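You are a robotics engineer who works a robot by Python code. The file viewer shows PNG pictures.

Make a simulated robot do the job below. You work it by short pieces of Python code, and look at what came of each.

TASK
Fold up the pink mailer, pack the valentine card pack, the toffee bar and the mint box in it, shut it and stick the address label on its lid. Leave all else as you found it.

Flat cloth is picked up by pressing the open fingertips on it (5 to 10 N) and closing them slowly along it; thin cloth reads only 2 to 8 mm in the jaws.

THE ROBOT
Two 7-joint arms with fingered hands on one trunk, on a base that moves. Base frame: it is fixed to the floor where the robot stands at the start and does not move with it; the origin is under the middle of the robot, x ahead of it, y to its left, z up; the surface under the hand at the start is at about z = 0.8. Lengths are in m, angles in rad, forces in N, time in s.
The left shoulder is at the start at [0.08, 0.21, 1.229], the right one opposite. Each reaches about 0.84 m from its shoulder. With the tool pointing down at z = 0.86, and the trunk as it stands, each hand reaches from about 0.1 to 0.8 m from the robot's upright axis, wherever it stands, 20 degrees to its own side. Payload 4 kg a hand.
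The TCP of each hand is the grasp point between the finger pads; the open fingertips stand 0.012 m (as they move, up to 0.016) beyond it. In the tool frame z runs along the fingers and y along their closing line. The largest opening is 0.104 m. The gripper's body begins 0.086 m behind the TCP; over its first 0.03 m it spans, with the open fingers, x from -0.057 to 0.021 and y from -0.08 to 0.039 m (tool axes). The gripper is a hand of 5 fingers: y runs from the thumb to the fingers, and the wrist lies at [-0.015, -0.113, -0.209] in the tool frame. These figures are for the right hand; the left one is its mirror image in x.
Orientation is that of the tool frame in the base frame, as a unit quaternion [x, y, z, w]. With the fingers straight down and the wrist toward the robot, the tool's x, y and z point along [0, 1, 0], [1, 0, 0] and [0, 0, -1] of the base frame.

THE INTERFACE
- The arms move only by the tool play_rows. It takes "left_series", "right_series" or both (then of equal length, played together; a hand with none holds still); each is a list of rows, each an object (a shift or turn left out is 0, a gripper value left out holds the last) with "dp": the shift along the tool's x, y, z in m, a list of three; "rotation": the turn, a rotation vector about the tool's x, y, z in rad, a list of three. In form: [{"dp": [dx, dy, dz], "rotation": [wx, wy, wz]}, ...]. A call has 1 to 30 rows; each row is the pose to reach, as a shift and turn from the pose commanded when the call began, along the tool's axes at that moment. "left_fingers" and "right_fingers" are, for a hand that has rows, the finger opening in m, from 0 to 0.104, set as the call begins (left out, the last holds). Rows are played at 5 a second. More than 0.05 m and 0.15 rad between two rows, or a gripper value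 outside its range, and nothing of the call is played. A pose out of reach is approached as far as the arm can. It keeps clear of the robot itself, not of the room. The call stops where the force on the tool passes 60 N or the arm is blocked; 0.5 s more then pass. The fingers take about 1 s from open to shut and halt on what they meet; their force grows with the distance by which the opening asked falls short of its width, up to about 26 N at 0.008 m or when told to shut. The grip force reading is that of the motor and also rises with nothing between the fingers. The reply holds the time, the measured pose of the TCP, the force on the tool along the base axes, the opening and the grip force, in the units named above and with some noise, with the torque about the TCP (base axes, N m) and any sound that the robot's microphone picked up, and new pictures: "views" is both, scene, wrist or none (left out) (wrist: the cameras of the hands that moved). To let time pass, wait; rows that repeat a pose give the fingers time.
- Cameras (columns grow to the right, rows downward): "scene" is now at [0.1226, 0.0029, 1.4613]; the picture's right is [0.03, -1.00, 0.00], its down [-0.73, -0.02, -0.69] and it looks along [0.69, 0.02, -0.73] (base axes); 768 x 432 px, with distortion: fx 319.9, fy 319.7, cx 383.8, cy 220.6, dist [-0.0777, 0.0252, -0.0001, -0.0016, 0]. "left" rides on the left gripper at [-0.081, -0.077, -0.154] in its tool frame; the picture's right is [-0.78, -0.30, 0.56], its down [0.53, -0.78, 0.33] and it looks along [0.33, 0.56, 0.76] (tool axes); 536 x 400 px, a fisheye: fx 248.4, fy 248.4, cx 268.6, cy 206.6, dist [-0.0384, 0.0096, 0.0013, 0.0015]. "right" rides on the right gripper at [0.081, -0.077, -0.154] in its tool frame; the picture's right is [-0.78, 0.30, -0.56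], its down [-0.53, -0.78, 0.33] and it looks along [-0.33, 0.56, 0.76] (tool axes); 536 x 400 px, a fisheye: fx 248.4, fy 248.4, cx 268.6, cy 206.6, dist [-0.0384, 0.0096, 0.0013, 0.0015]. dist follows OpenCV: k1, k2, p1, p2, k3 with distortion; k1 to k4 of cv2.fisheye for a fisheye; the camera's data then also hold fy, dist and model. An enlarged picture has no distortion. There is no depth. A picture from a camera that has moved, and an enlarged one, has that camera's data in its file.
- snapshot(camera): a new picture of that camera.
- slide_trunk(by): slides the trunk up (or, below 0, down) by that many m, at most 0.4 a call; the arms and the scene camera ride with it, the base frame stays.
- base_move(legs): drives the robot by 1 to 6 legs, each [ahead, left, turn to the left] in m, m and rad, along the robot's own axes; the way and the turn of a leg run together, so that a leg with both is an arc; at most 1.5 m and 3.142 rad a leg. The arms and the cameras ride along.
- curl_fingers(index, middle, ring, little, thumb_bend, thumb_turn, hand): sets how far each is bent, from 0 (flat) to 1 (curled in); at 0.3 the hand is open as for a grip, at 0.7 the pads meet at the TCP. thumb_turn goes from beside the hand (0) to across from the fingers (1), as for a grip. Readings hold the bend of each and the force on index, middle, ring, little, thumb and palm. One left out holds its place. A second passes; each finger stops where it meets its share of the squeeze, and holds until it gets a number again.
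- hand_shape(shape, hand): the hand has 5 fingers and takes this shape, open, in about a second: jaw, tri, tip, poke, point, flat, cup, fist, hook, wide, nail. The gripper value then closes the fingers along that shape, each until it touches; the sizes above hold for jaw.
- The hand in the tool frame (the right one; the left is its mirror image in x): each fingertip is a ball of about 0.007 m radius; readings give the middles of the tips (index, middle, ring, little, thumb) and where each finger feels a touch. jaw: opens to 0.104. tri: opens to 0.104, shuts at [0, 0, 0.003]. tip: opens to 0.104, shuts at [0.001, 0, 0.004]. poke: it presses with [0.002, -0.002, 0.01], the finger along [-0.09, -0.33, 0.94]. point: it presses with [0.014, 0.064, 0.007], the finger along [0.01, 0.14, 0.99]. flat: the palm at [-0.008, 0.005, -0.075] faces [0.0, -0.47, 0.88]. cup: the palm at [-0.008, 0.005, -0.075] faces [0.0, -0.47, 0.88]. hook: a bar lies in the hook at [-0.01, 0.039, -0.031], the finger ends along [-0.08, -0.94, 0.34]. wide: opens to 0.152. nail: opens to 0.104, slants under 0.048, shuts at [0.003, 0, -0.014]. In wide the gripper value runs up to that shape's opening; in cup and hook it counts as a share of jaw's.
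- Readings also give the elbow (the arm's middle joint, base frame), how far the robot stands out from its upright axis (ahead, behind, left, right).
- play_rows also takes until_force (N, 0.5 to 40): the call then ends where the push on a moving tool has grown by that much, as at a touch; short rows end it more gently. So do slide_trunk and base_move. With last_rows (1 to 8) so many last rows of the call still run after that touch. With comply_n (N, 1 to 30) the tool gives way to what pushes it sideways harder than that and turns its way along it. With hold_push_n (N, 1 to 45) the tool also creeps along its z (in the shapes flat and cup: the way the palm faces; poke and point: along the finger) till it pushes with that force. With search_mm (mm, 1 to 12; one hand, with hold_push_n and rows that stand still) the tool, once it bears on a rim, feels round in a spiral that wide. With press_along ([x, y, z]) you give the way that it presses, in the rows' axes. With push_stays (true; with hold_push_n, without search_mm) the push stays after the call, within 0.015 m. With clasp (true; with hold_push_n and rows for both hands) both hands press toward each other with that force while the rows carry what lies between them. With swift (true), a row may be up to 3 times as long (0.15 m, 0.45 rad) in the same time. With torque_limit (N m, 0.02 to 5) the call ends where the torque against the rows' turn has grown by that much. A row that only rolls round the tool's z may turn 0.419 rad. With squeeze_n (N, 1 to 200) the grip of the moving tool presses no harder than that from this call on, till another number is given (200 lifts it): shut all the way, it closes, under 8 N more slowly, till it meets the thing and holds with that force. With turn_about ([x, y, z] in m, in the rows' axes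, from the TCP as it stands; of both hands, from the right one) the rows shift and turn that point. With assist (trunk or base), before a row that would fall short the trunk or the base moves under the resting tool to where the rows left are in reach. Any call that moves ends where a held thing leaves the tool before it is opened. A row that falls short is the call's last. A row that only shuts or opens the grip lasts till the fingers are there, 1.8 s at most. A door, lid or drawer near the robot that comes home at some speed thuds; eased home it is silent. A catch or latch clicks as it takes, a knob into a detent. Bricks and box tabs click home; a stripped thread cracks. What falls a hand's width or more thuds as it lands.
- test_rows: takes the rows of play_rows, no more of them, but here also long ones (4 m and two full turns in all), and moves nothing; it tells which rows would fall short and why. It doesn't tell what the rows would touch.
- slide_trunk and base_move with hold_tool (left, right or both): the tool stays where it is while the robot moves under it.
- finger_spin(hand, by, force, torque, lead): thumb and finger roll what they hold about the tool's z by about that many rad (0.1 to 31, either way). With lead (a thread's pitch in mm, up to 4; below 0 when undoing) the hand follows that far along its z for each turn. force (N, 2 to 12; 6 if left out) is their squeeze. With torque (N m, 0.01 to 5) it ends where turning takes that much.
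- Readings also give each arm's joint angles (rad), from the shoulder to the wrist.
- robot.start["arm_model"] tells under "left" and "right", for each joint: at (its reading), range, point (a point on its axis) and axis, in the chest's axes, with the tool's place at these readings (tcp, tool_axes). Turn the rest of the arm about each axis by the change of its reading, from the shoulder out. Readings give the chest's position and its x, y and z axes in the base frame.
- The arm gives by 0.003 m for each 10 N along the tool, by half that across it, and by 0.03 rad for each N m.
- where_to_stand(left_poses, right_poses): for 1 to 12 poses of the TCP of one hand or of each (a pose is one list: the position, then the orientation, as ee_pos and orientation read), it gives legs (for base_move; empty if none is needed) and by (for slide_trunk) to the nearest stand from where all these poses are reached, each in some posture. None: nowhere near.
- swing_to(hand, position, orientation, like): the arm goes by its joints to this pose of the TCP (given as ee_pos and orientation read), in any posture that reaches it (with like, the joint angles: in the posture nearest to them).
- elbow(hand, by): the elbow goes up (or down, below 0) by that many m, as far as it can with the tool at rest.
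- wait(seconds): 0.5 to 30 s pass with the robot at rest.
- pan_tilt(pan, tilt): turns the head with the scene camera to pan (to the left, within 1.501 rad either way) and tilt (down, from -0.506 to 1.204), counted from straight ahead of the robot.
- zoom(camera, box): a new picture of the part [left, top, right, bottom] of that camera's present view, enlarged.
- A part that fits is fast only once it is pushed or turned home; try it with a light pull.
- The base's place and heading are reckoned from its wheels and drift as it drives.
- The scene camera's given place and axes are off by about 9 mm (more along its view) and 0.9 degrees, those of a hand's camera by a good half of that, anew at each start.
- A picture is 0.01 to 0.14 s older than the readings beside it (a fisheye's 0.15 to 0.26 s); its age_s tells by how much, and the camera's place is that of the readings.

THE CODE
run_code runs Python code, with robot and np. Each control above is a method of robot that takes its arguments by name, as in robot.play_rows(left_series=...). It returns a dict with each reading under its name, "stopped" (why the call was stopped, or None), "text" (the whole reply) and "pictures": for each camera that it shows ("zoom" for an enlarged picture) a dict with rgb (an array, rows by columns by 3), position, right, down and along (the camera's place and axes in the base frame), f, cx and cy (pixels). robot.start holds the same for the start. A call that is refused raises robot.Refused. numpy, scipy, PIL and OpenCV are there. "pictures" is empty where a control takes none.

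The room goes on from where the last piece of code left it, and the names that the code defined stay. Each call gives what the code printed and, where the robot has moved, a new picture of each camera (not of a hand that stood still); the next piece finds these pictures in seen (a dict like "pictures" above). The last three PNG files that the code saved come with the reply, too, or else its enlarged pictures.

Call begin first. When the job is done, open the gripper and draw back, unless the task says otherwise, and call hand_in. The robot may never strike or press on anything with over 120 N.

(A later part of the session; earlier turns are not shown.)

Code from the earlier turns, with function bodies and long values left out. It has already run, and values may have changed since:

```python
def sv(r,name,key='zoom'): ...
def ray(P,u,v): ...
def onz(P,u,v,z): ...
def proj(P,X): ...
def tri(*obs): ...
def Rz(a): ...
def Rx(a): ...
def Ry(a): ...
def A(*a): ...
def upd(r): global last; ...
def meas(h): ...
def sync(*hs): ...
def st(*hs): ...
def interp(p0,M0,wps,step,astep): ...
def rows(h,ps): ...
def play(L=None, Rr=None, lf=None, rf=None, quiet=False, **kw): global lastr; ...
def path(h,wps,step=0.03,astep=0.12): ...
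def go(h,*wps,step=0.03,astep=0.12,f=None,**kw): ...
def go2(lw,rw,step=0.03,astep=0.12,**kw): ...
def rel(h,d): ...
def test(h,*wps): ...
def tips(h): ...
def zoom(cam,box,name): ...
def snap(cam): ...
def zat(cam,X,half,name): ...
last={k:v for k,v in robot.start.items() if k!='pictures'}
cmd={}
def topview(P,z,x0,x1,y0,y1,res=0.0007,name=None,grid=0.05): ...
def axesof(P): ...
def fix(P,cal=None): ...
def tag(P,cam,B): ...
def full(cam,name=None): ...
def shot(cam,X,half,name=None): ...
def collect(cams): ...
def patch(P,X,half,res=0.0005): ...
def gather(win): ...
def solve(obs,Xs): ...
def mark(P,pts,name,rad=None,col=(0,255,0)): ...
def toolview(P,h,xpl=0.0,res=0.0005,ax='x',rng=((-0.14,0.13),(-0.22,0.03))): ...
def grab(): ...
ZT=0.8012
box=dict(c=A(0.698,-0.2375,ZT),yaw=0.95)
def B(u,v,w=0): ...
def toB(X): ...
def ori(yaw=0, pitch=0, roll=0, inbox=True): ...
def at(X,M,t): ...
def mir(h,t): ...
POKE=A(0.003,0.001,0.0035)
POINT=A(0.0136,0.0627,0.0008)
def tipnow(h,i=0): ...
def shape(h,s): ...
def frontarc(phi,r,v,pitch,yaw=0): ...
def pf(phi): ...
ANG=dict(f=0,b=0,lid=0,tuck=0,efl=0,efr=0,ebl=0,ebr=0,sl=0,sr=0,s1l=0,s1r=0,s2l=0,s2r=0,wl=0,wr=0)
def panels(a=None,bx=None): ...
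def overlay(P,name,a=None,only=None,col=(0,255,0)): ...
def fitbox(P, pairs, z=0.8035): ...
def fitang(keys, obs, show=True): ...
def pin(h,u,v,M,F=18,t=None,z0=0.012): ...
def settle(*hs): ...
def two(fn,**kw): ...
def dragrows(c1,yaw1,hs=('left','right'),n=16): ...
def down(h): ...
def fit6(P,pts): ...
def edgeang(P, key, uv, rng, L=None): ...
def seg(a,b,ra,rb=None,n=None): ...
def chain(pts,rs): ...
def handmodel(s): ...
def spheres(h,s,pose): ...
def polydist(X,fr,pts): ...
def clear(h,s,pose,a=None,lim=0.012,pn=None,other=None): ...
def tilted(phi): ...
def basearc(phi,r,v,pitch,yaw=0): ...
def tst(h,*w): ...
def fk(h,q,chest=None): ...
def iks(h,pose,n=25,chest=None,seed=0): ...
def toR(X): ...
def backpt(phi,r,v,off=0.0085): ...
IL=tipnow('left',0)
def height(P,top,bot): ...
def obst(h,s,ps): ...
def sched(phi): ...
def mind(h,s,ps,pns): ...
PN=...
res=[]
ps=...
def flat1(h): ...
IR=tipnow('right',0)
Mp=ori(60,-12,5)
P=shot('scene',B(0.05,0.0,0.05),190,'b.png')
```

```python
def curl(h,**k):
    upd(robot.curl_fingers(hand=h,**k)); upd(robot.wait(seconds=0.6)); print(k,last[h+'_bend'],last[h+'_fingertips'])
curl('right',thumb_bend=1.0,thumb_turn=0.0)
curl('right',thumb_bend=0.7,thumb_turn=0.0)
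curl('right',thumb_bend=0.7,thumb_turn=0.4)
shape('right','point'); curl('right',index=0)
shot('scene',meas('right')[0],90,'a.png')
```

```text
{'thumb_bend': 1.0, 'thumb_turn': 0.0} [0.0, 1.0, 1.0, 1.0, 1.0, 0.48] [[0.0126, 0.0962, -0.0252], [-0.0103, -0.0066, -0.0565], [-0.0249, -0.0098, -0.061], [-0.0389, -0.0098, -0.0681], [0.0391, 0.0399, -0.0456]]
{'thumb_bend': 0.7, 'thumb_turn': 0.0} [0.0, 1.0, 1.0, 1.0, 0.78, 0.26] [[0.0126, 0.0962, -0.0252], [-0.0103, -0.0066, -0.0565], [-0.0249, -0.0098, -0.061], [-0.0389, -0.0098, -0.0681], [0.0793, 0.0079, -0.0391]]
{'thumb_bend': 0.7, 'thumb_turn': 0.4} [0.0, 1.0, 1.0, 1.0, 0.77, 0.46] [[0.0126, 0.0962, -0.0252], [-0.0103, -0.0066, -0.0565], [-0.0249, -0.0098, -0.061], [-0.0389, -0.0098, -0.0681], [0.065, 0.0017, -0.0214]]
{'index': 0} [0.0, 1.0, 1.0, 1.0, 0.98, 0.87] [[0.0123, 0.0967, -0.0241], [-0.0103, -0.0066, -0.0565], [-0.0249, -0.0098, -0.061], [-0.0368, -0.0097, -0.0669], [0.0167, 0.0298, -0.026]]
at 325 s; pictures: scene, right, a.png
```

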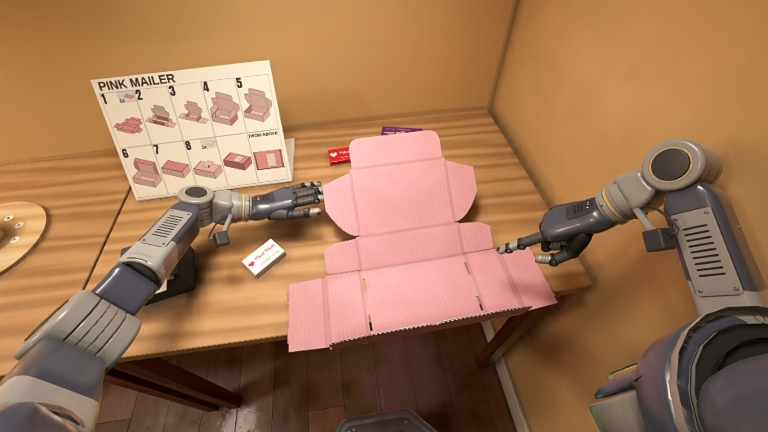

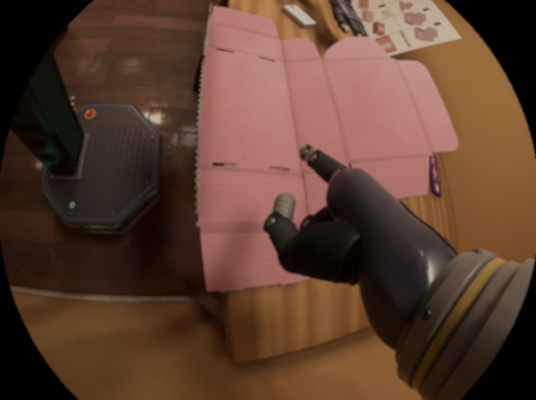

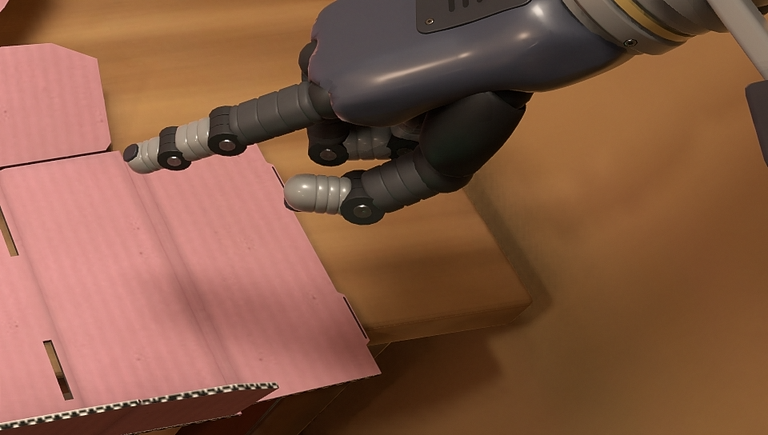

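```python
_hm=handmodel
def handmodel(s):
    if s=='point0':
        m=_hm('point'); m['index']=_hm('flat')['index']; return m
    return _hm(s)
fit6(P,[(278,265),(478.5,232),(130,262),(127.5,396),(661.5,303),None])
IR=tipnow('right',0); Mp=ori(60,-14,5)
print(clear('right','point0',at(B(0.0,-0.15,0.0095),Mp,IR),dict(b=135),lim=0.025))
pin('right',0.0,-0.15,Mp,F=10); print(toB(tips('right')),last['right_elbow'])
def sched(phi): return ori(np.interp(phi,[45,75,135],[-78,-88,-92]),np.interp(phi,[45,95,135],[30,33,25]),np.interp(phi,[45,75,135],[-10,-15,-15]))
def parc(p): return at(backpt(p,0.15,np.interp(p,[45,80],[0.14,0.118])),sched(p),IL)
for p in range(45,136,15): print(p,clear('left','flat',parc(p),dict(b=p),lim=0.008,other=('point0',meas('right'))))
tst('left',*[parc(p) for p in range(45,136,15)])
```

```text
{'c': array([ 0.6056, -0.1939,  0.8012]), 'yaw': np.float64(9.88431969482529)} res 0.0011520699496145315
index/sr:0 index/table:3 thumb/s1r:19 thumb/s2r:19 palm/wr:21 thumb/sr:21 thumb/table:21 index/wr:22 index/ebr:24
R p [ 0.6071 -0.4396  0.822 ] err [-0.0014 -0.0002  0.0004] ang 0.1 F [-1.4, -1.0, 0.0] w 0.0514 ff [0.0, 0.0, 0.1, 0.1, 0.0, 0.1]
STOPPED stopped in row 5 (right hand): the force on the tool changed by as much as was asked; the commanded pose now lies on the row's line, as far along as the tool got
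R p [ 0.6092 -0.44    0.8052] err [0. 0. 0.] ang 0.0 F [0.0, -0.2, 1.1] w 0.0514 ff [1.2, 0.0, 0.0, 0.0, 0.0, 0.0]
>> left_mean force: [0.14, 0.15, -0.14] | right_mean force: [-0.03, -1.21, 4.24] | right_touch: [[0.0127, 0.1033, -0.0276], -, -, -, -]
R p [ 0.6084 -0.439   0.7982] err [0. 0. 0.] ang 0.0 F [1.5, 0.6, 5.0] w 0.0571 ff [5.4, 0.1, 0.1, 0.0, 0.0, 0.0]
tip [ 0.003  -0.1432  0.006 ]
[[ 0.003  -0.1432  0.006 ]
 [-0.0229 -0.2439  0.0524]
 [-0.011  -0.2532  0.0563]
 [ 0.0004 -0.258   0.0603]
 [-0.0349 -0.2042  0.0168]] [0.3209, -0.527, 0.9765]
45 index/wl:-9 others/wl:4
60 index/wl:-8
75 index/wl:-2
90 index/wl:-1 index/lid:6
105 index/wl:-1 index/lid:6
120 index/wl:-1 thumb/wl:2 index/lid:6
135 thumb/wl:-8 index/wl:-1 index/lid:6
every row is in reach
at 331 s; pictures: scene, right, left
```

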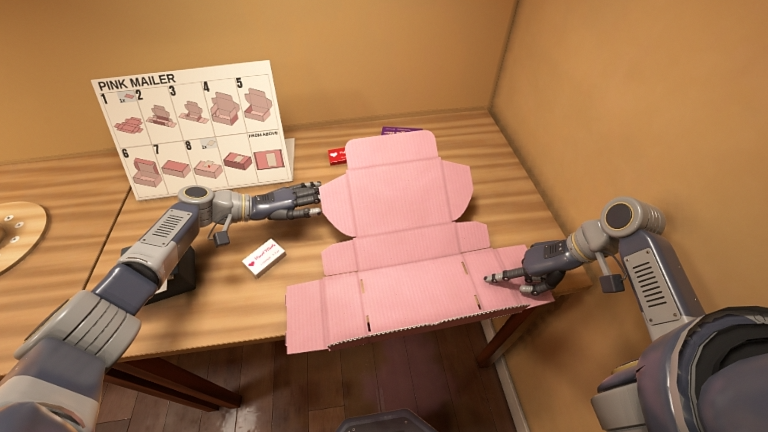

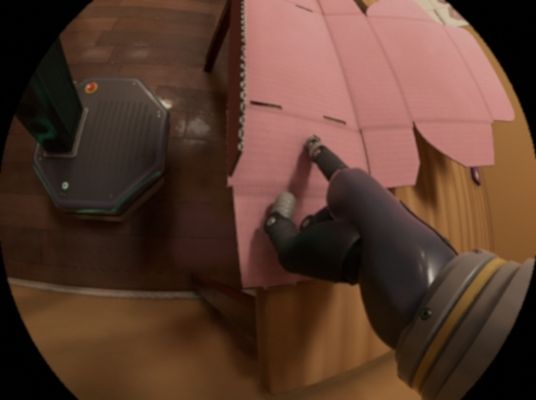

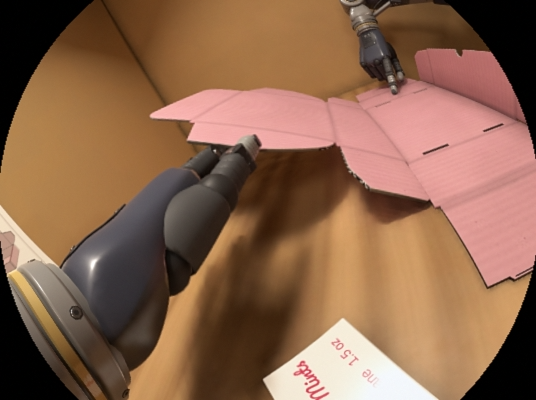

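```python
upd(robot.wait(seconds=0.5)); sync('right'); st('right')
play(Rr=[cmd['right']]*12,hold_push_n=16,push_stays=True,press_along=down('right')); st('right'); print(toB(tips('right')),last['right_bend'])
P=shot('scene',B(0.03,-0.03,0.02),190,'b.png'); overlay(P,'a.png',dict(b=38))
```

```text
R p [ 0.6093 -0.4359  0.7992] err [0. 0. 0.] ang 0.0 F [0.9, 2.0, 8.0] w 0.0555 ff [8.2, 0.1, 0.0, 0.0, 0.0, 0.0]
>> left_mean force: [0.08, 0.12, -0.19] | left_touch: [[-0.0166, 0.0767, -0.0523], -, -, -, -] | right_mean force: [0.75, -0.17, 13.49] | right_touch: [[0.0118, 0.1021, -0.0283], -, -, -, -]
R p [ 0.6094 -0.438   0.794 ] err [0. 0. 0.] ang 0.0 F [0.7, -0.5, 14.5] w 0.0567 ff [14.6, 0.1, 0.0, 0.0, 0.0, 0.1]
[[ 0.0053 -0.144   0.0052]
 [-0.0229 -0.2449  0.0484]
 [-0.011  -0.2543  0.0522]
 [ 0.0003 -0.2593  0.0563]
 [-0.0342 -0.2041  0.014 ]] [0.0, 1.0, 1.0, 1.0, 0.98, 0.87]
at 334 s; pictures: scene, right, b.png, a.png
```

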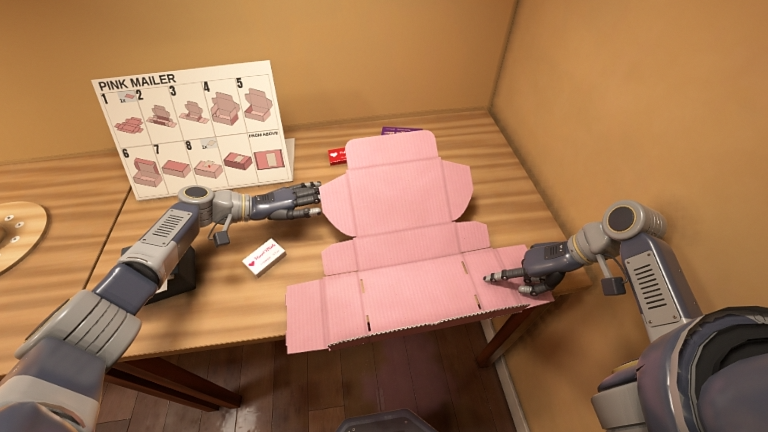

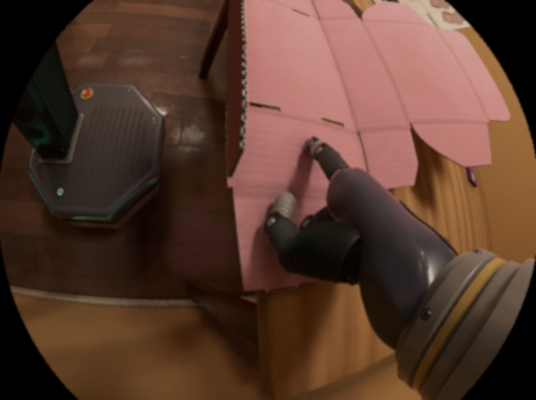

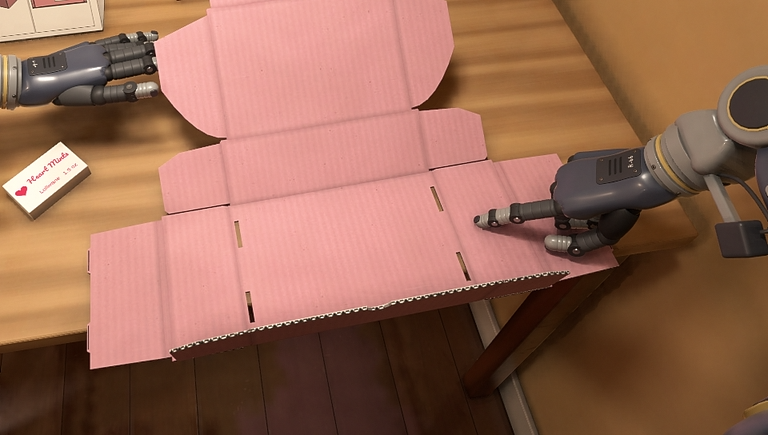

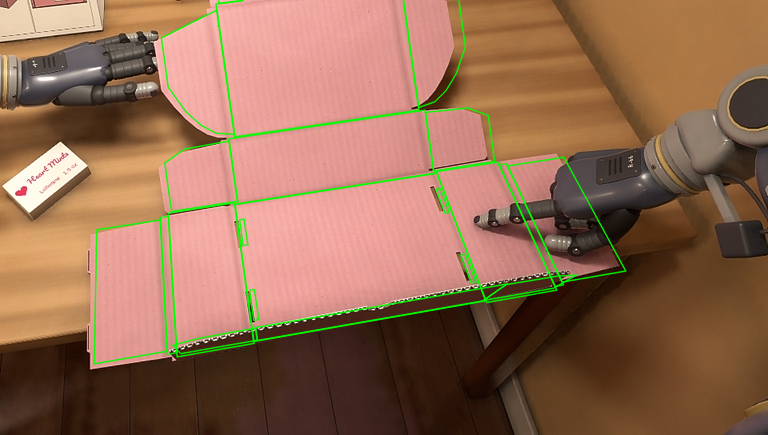

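```python
fit6(P,[(238.5,234),(436,198),(90.5,234.5),(90,368),(618.5,267),(556.5,153.5)])
def sched(phi): return ori(np.interp(phi,[45,75,135],[-78,-88,-90]),np.interp(phi,[45,95,135],[30,33,28]),np.interp(phi,[45,75,135],[-10,-15,-40]))
def parc(p): return at(backpt(p,0.15,np.interp(p,[45,80],[0.14,0.122])),sched(p),IL)
for p in range(75,136,15): print(p,clear('left','flat',parc(p),dict(b=p),lim=0.008,other=('point0',meas('right'))))
tst('left',*[parc(p) for p in range(45,136,15)])
ps=path('left',[parc(p) for p in range(45,111,5)],step=0.008); play(L=ps+[ps[-1]]*3); st(); print(last['left_elbow'])
P=shot('scene',B(0.03,0.0,0.08),220,'b.png'); overlay(P,'a.png',dict(b=110))
```

```text
{'c': array([ 0.6048, -0.1888,  0.8012]), 'yaw': np.float64(10.917840785197717)} res 0.0014814141587669583
75 index/wl:-2
90 index/wl:-1
105 index/wl:-1 thumb/wl:6
120 thumb/wl:-4 index/wl:-1
135 thumb/wl:-2 index/wl:0 others/wl:3 others/lid:4
every row is in reach
>> left_touch: [[-0.0158, 0.097, -0.0258], -, -, -, -] | right_touch: [[0.0114, 0.1054, -0.0307], -, -, -, -]
>> left_mean force: [0.97, 1.9, 0.69] | left_touch: [[-0.0161, 0.0952, -0.0211], -, -, -, [-0.033, 0.0525, -0.0556]] | right_mean force: [-1.14, -0.27, 15.25] | right_touch: [[0.0128, 0.1049, -0.0314], -, -, -, -]
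L p [0.5744 0.0014 0.8799] err [-0.0001  0.0004  0.    ] ang 0.6 F [0.5, 2.5, 0.4] w 0.0001 ff [2.0, 0.0, 0.0, 0.0, 0.5, 0.0]
R p [ 0.6103 -0.437   0.7907] err [ 0.0009  0.001  -0.0033] ang 0.4 F [-1.3, 0.1, 14.5] w 0.0592 ff [15.2, 0.0, 0.0, 0.1, 0.0, 0.0]
[0.3203, 0.3071, 0.9926]
at 342 s; pictures: scene, right, left, b.png, a.png
```

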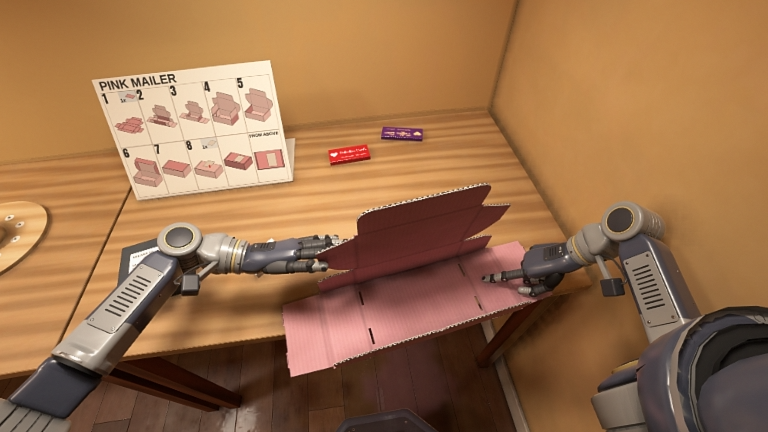

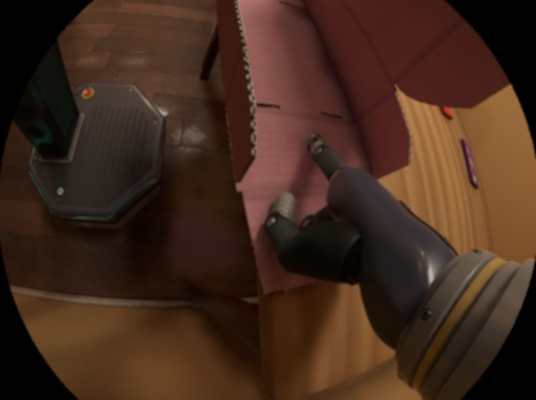

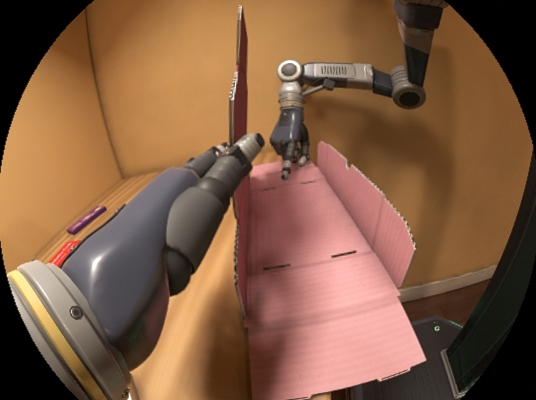

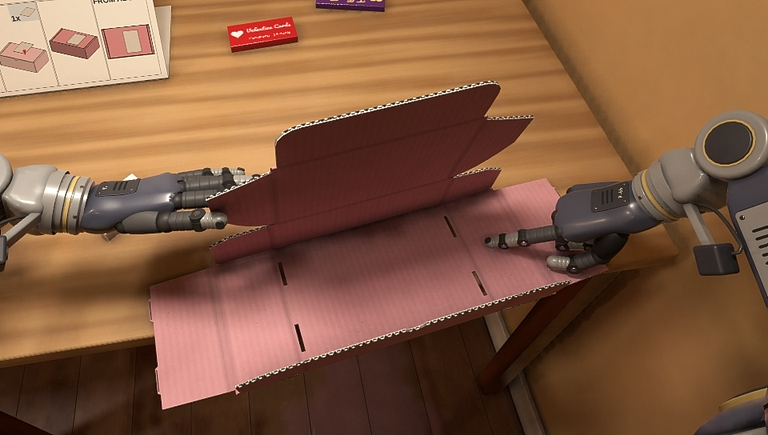

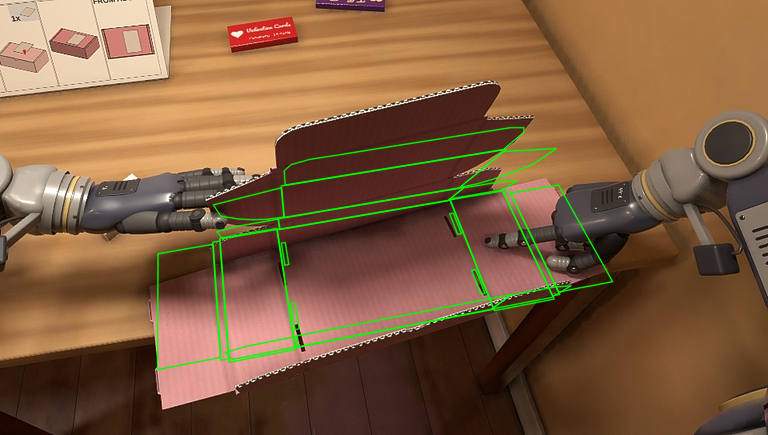

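```python
ps=path('left',[parc(p) for p in range(105,49,-5)],step=0.01); play(L=ps+[ps[-1]]*3); st()
P=shot('scene',B(0.03,0.0,0.05),210,'b.png'); overlay(P,'a.png',dict(b=60))
```

```text
>> left_mean force: [-0.41, -0.5, 0.66] | left_touch: [[-0.0183, 0.0559, -0.0657], -, -, -, [-0.0331, 0.0451, -0.0513]] | right_mean force: [-1.08, 0.22, 15.35] | right_touch: [[0.0119, 0.105, -0.0319], -, -, -, -]
L p [0.7271 0.0478 0.8407] err [ 0.0009  0.002  -0.0011] ang 0.3 F [-1.2, 0.1, 0.7] w 0.096 ff [5.0, 0.0, 0.0, 0.0, 6.1, 0.1]
R p [ 0.6102 -0.4371  0.7907] err [ 0.0008  0.0009 -0.0033] ang 0.4 F [-2.0, 1.3, 14.5] w 0.0592 ff [15.1, 0.0, 0.1, 0.1, 0.0, 0.0]
at 348 s; pictures: scene, left, b.png, a.png
```

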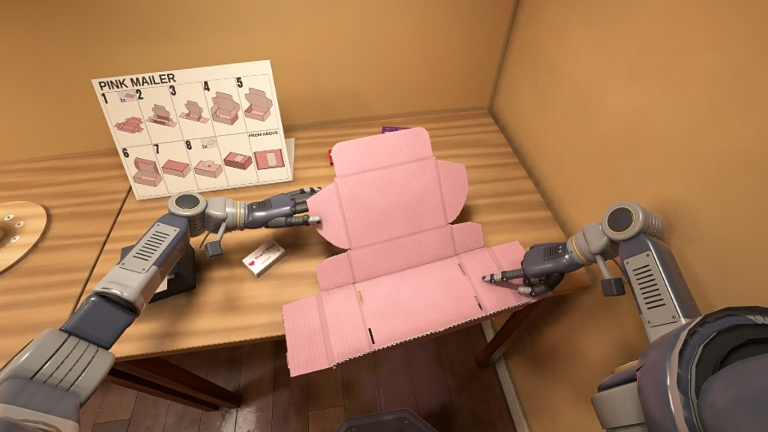

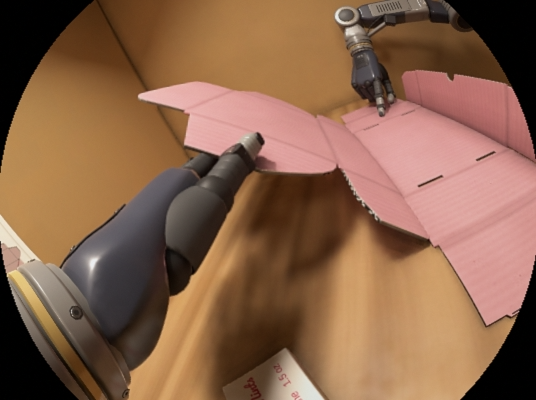

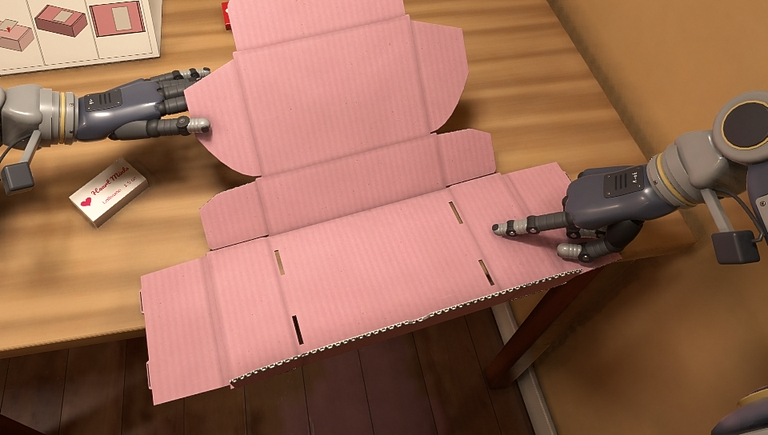

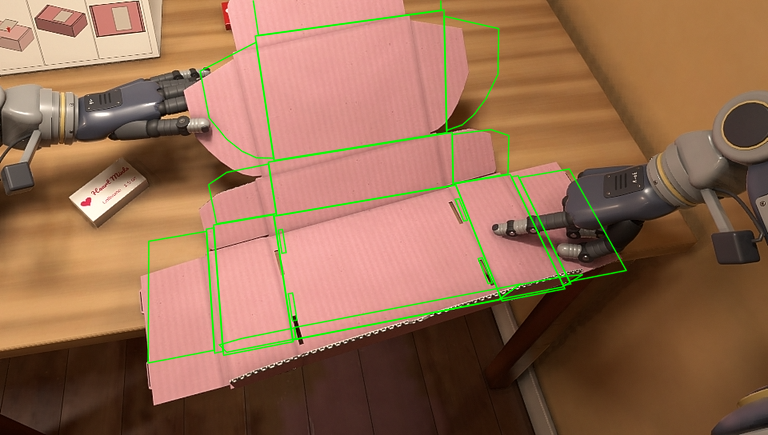

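```python
curl('left',thumb_bend=0.35,thumb_turn=0.0); st()
go('left',rel('left',Rz(box['yaw'])@A(0,0.07,0.0)),step=0.01)
go('left',rel('left',[-0.08,0.03,0.10])); settle('left')
P=shot('scene',B(0.03,0.0,0.05),210,'b.png')
```

```text
{'thumb_bend': 0.35, 'thumb_turn': 0.0} [0.01, 0.0, 0.02, 0.0, 0.33, 0.04] [[-0.0132, 0.0954, -0.0262], [0.0106, 0.1062, -0.02], [0.032, 0.0933, -0.0189], [0.0548, 0.0764, -0.0362], [-0.1051, -0.0112, -0.0719]]
L p [0.7275 0.0478 0.8406] err [ 0.0013  0.002  -0.0012] ang 0.3 F [-0.1, 0.0, 0.0] w 0.1331 ff [0.0, 0.0, 0.0, 0.0, 0.0, 0.0]
R p [ 0.6102 -0.4371  0.7906] err [ 0.0008  0.0009 -0.0034] ang 0.5 F [-0.8, 0.2, 14.8] w 0.0594 ff [15.2, 0.0, 0.0, 0.0, 0.1, 0.1]
>> right_touch: [[0.0125, 0.1045, -0.0315], -, -, -, -]
L p [0.7135 0.1146 0.8405] err [ 0.0006  0.0001 -0.0013] ang 0.2 F [-0.3, 0.2, 0.1] w 0.1455 ff [0.0, 0.0, 0.0, 0.0, 0.0, 0.1]
>> right_touch: [[0.0121, 0.105, -0.0308], -, -, -, -]
L p [0.6322 0.1457 0.9407] err [-0.0007  0.0012 -0.0011] ang 0.3 F [0.1, -0.5, 0.1] w 0.1455 ff [0.0, 0.0, 0.0, 0.0, 0.0, 0.1]
at 354 s; pictures: scene, left, b.png
```

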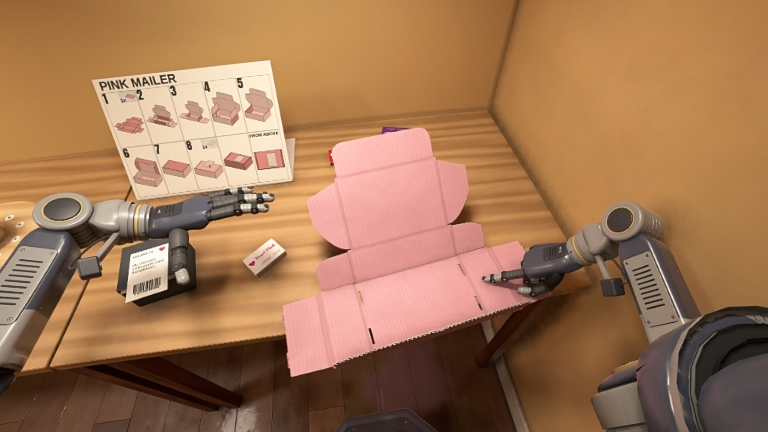

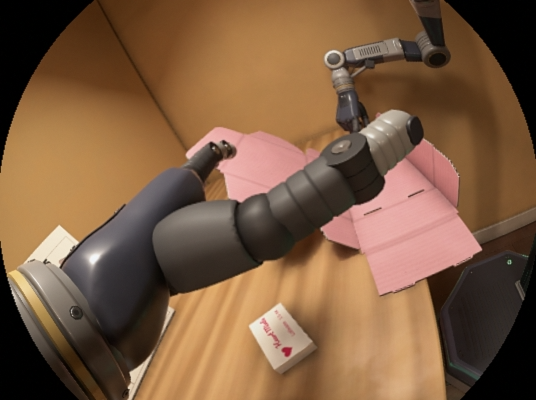

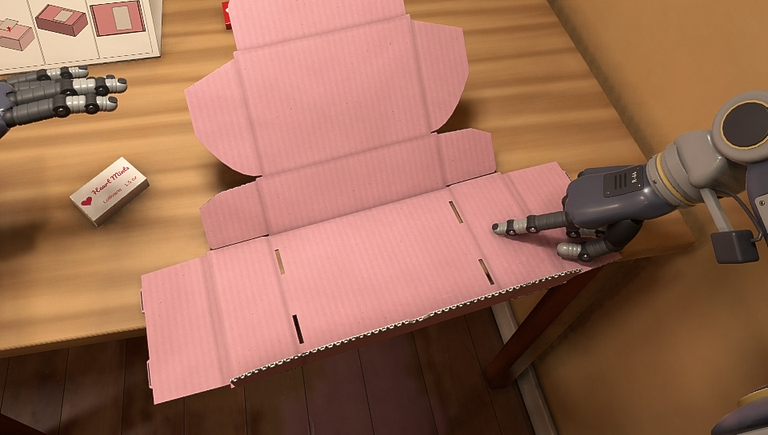

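```python
fit6(P,[(279.5,262),(456,212),(141.5,275),(153.5,404),(620.5,260),(556,162)])
pn=panels(dict(b=55))
for n in ('ebl','ebr','lid','wl','wr'): print(n,proj(P,pn[n][1]).round(0).tolist())
fitang(['b','lid','wl'],[(P,'ebl',2,(199.5,210)),(P,'ebr',2,(490.5,134)),(P,'ebr',3,(472,129)),(P,'lid',1,(409,15)),(P,'lid',2,(233,52)),(P,'wr',5,(463.5,29)),(P,'wl',5,(184.5,90))])
overlay(P,'a.png')
```

```text
{'c': array([ 0.5885, -0.1883,  0.8012]), 'yaw': np.float64(16.734173421204048)} res 0.0025773150329195804
ebl [[270.0, 234.0], [210.0, 250.0], [199.0, 209.0], [216.0, 195.0], [258.0, 182.0]]
ebr [[445.0, 187.0], [497.0, 173.0], [494.0, 134.0], [476.0, 129.0], [439.0, 137.0]]
lid [[433.0, 136.0], [418.0, 13.0], [235.0, 52.0], [264.0, 178.0]]
wl [[263.0, 176.0], [246.0, 177.0], [231.0, 171.0], [214.0, 160.0], [195.0, 139.0], [182.0, 92.0], [237.0, 59.0]]
wr [[433.0, 133.0], [448.0, 126.0], [458.0, 115.0], [468.0, 98.0], [477.0, 73.0], [473.0, 28.0], [419.0, 19.0]]
{'b': 51.1, 'lid': -5.9, 'wl': -8.5} res [-1.  -2.   1.9 -1.2  2.2 -0.9 -0.4 -1.4  0.7 -1.3 -0.8 -1.5 -0.4 -1.4]
at 354 s; pictures: a.png
```

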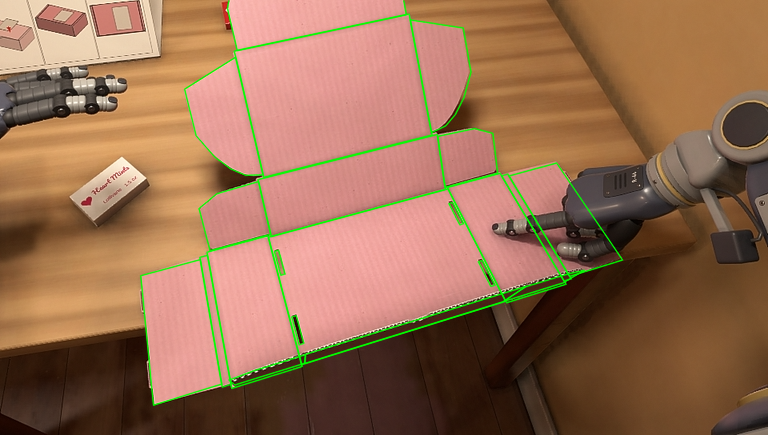

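```python
ANG['wl']=-4
go('right',rel('right',[0,0,0.04]),step=0.01); settle('right')
go('right',rel('right',[-0.02,0.03,0.10]),(B(-0.1,-0.1,0.2),ori(0,5)))
shape('right','jaw'); play(Rr=[cmd['right']]*5,rf=0.055,quiet=True)
JI=A(0.006,0.007,0.004)
for pt in (0,8,15):
    ps=at(B(-0.076,0.04,0.012),ori(0,pt),A(0,0,0.004))
    print(pt,clear('right',0.003,ps,dict(b=136,f=90,lid=3),lim=0.02))
    tst('right',(ps[0]+A(0,0,0.12),ps[1]),ps)
P=shot('scene',B(0.03,0.0,0.05),210,'b.png'); overlay(P,'a.png')
```

```text
R p [ 0.6091 -0.4388  0.8236] err [-0.0003 -0.0008 -0.0104] ang 3.1 F [0.4, -0.7, -0.1] w 0.0504 ff [0.0, 0.1, 0.0, 0.0, 0.1, 0.1]
>> right hand out of reach, approached as far as the arm can: row 12 (row 12: the arm would meet the robot's body; short by 0.016 m and 0.105 rad)
!! off right [ 0.0148 -0.021  -0.0174]
R p [ 0.5364 -0.3339  0.9838] err [0. 0. 0.] ang 0.0 F [-0.2, 0.8, 0.1] w 0.051 ff [0.1, 0.1, 0.0, 0.0, 0.0, 0.1]
0 wrist/tuck:-21 palm/lid:-2 index/f:0 index/lid:0 others/f:0 others/lid:0 thumb/f:0 index/base:2 others/base:2 palm/tuck:4 thumb/base:6 wrist/lid:10 cam/tuck:15
right hand would fall short: row 1, 2 (row 1: the arm would meet the robot's body; short by 0.17 m and 0.209 rad; another posture of the arm reaches the last pose; with assist the robot looks for a place from which the rows are in reach)
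8 index/f:0 others/f:0 thumb/f:0 index/base:4 others/base:4 palm/lid:4 index/lid:5 others/lid:5 thumb/base:5 wrist/tuck:6 palm/tuck:16 palm/f:20
right hand would fall short: row 1, 2 (row 1: the arm would meet the robot's body; short by 0.17 m and 0.227 rad; another posture of the arm reaches the last pose; with assist the robot looks for a place from which the rows are in reach)
15 others/f:-2 index/f:0 thumb/f:0 thumb/base:4 index/base:5 others/base:5 palm/lid:10 index/lid:11 others/lid:11 palm/f:18
right hand would fall short: row 1, 2 (row 1: the arm would meet the robot's body; short by 0.17 m and 0.314 rad; another posture of the arm reaches the last pose; with assist the robot looks for a place from which the rows are in reach)
at 363 s; pictures: scene, right, b.png, a.png
```

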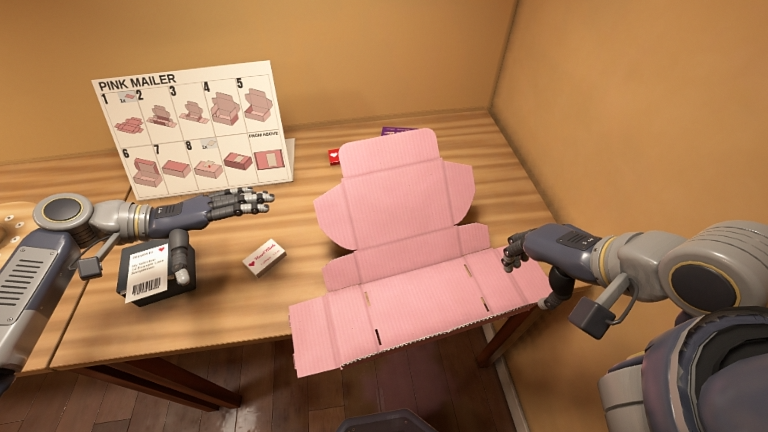

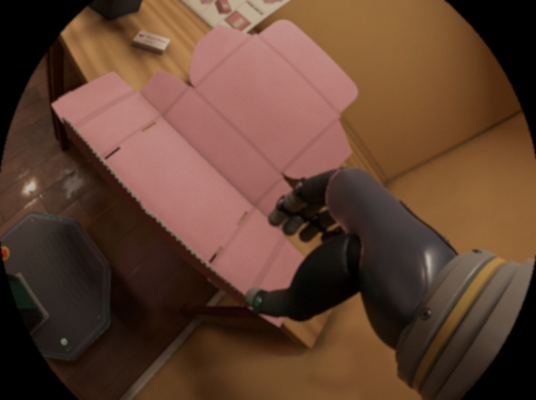

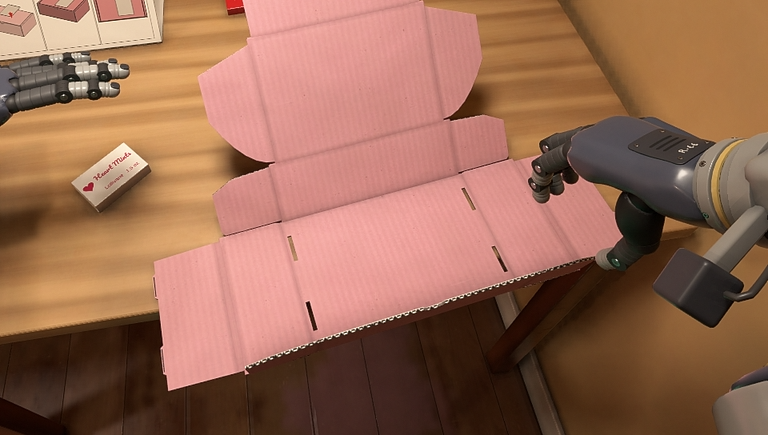

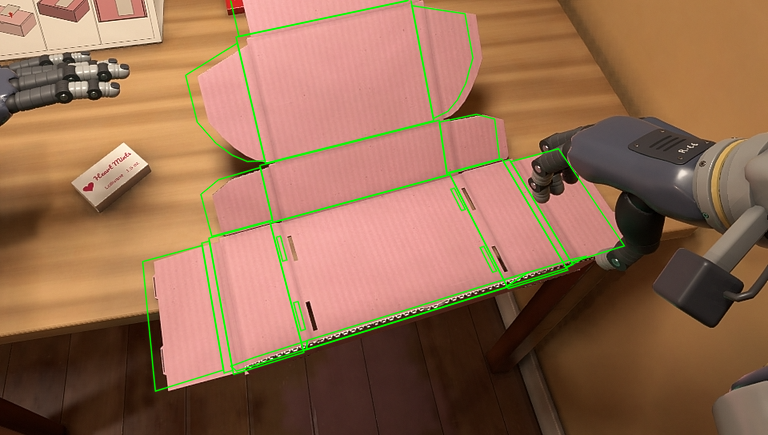

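```python
upd(robot.base_move(legs=[[-0.10,0,0]])); settle(); print(last['robot x, y, heading'])
go('right',(B(-0.02,-0.2,0.2),ori(0,5)))
P=shot('scene',B(0.03,0.0,0.05),190,'b.png')
ps=at(B(-0.076,0.03,0.012),ori(0,12),A(0,0,0.004))
tst('right',(ps[0]+A(0,0,0.12),ps[1]),ps)
```

```text
[0.1079, -0.1366, 0.158]
R p [ 0.6265 -0.3878  1.0015] err [-0.0005 -0.0022  0.0003] ang 0.5 F [0.3, -0.1, -0.1] w 0.0546 ff [0.0, 0.0, 0.0, 0.0, 0.0, 0.0]
every row is in reach
at 367 s; pictures: scene, right, left, b.png
```

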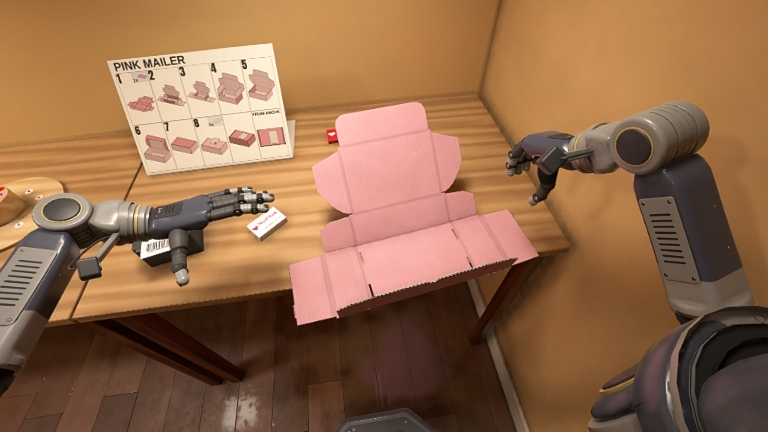

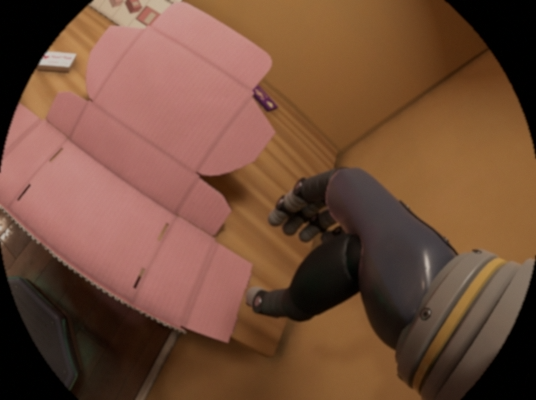

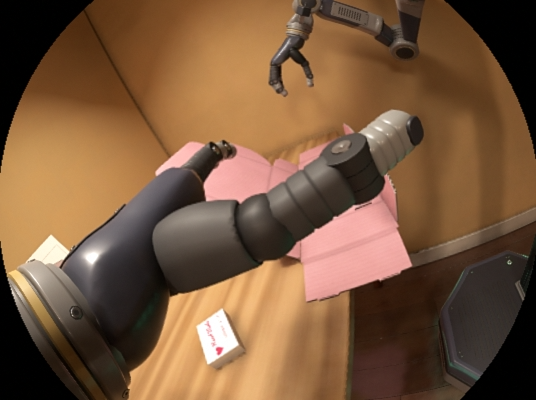

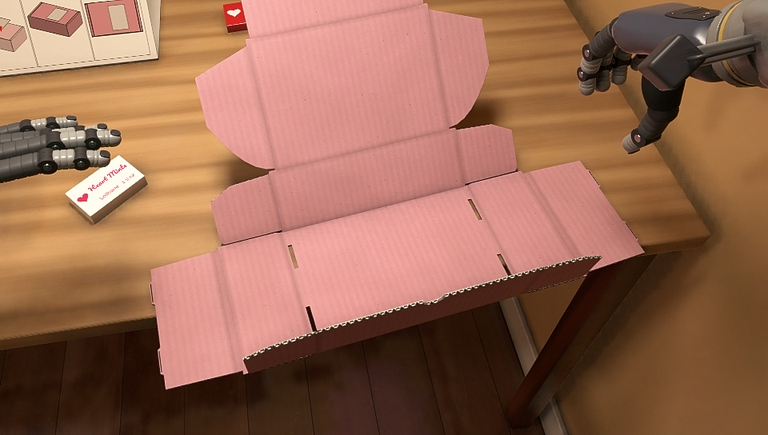

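```python
fit6(P,[(293,256.5),(475,209),(150.5,269),(165.5,389),(644,252.5),(580,160.5)])
print(edgeang(P,'f',(410,305),(60,100)))
Mg=ori(0,12); GT=A(0,0,0.004)
go('right',at(B(-0.08,0.03,0.13),Mg,GT)); settle('right')
go('right',at(B(-0.078,0.03,0.018),Mg,GT),step=0.012)
play(Rr=[cmd['right']]*8,rf=0.0,squeeze_n=15); st('right'); print(toB(tips('right')))
P=shot('scene',B(0.03,0.0,0.05),190,'b.png'); overlay(P,'a.png')
```

```text
{'c': array([ 0.589 , -0.2023,  0.8012]), 'yaw': np.float64(16.696958717766783)} res 0.0009045523520310739
(np.float64(0.2826934852143277), np.float64(80.5))
R p [ 0.5017 -0.1996  0.9336] err [-0.0013 -0.0028 -0.0015] ang 0.5 F [-0.7, 0.5, 0.2] w 0.0546 ff [0.0, 0.0, 0.0, 0.0, 0.0, 0.1]
R p [ 0.5057 -0.1946  0.8253] err [0.0008 0.0016 0.0022] ang 0.3 F [0.6, 0.1, 0.2] w 0.0546 ff [0.0, 0.0, 0.1, 0.0, 0.1, 0.1]
>> left_mean force: [0.01, -0.04, -0.04] | right_mean force: [-0.06, 0.14, -0.04] | right_touch: [[0.0092, 0.0007, 0.0048], [-0.011, -0.001, 0.0019], [-0.0266, -0.0028, -0.0011], [-0.0438, -0.0029, -0.0131], [0.0009, -0.0034, 0.0031]]
R p [ 0.5059 -0.1946  0.8243] err [0.001  0.0016 0.0012] ang 0.3 F [-0.1, -0.5, -0.6] w 0.0 ff [11.8, 1.2, 0.9, 0.9, 14.8, 0.0]
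[[-0.072   0.0395  0.0195]
 [-0.072   0.0203  0.0228]
 [-0.0741  0.005   0.0243]
 [-0.0773 -0.0127  0.0349]
 [-0.0851  0.0314  0.0185]]
at 376 s; pictures: scene, right, b.png, a.png
```

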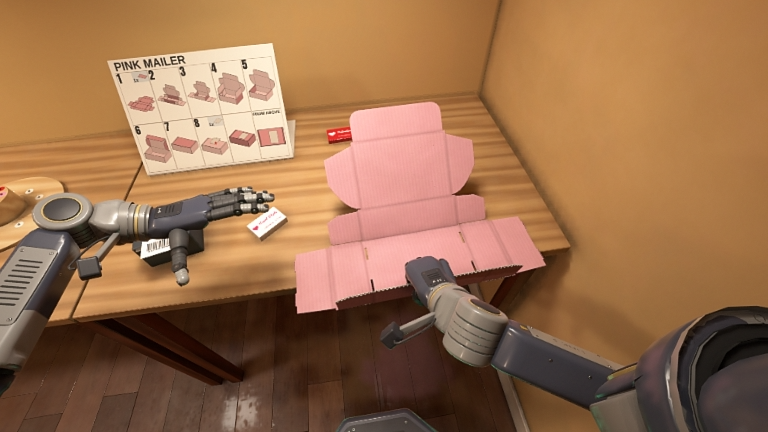

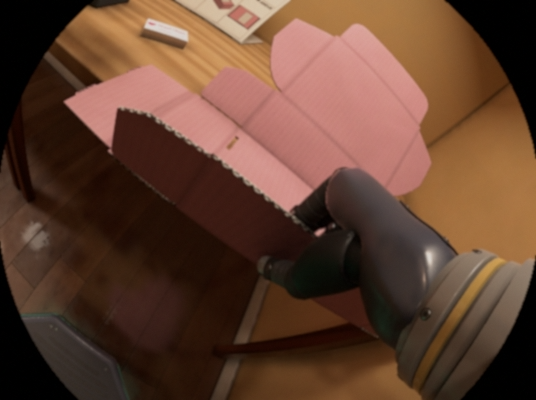

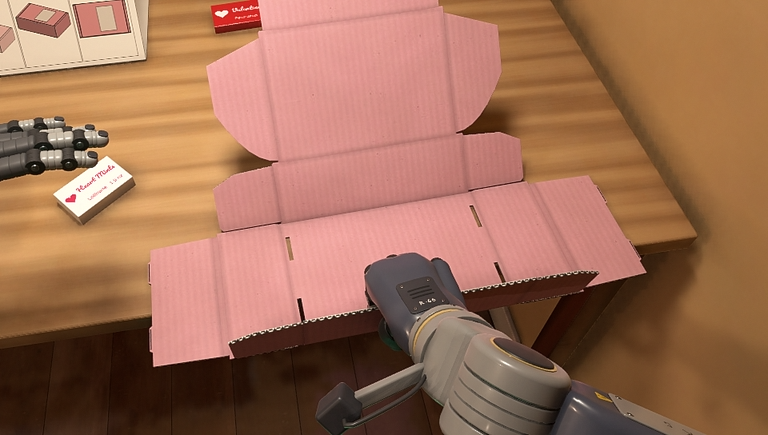

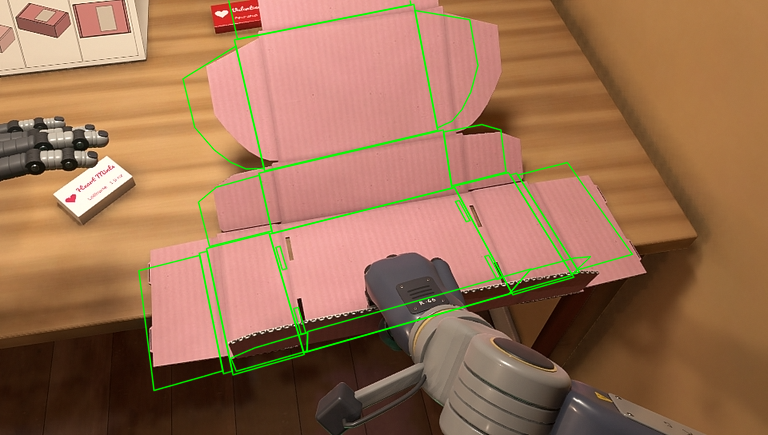

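```python
fit6(P,[(289.5,248.5),(475.5,216),(151,249.5),(153.5,366),(646,273),(588,175.5)])
c3=A(0.645,-0.182,ZT); d=dragrows(c3,box['yaw'],hs=('right',),n=10)
play(Rr=d['right']); st('right'); box['c']=c3
upd(robot.wait(seconds=0.5))
P=shot('scene',B(0.03,0.0,0.05),190,'b.png'); overlay(P,'a.png')
```

```text
{'c': array([ 0.5895, -0.2107,  0.8012]), 'yaw': np.float64(11.287439709814358)} res 0.0010093586426831724
>> right_touch: [[0.0111, -0.0002, 0.0038], [-0.01, -0.0017, 0.0024], [-0.0263, -0.0028, -0.002], [-0.0411, -0.003, -0.0125], [0.0009, -0.0042, 0.0031]]
R p [ 0.5606 -0.1649  0.8238] err [0.0002 0.0026 0.0007] ang 0.1 F [0.1, -1.4, 1.4] w 0.0 ff [13.8, 1.3, 1.1, 0.2, 16.3, 0.0]
at 380 s; pictures: scene, right, b.png, a.png
```

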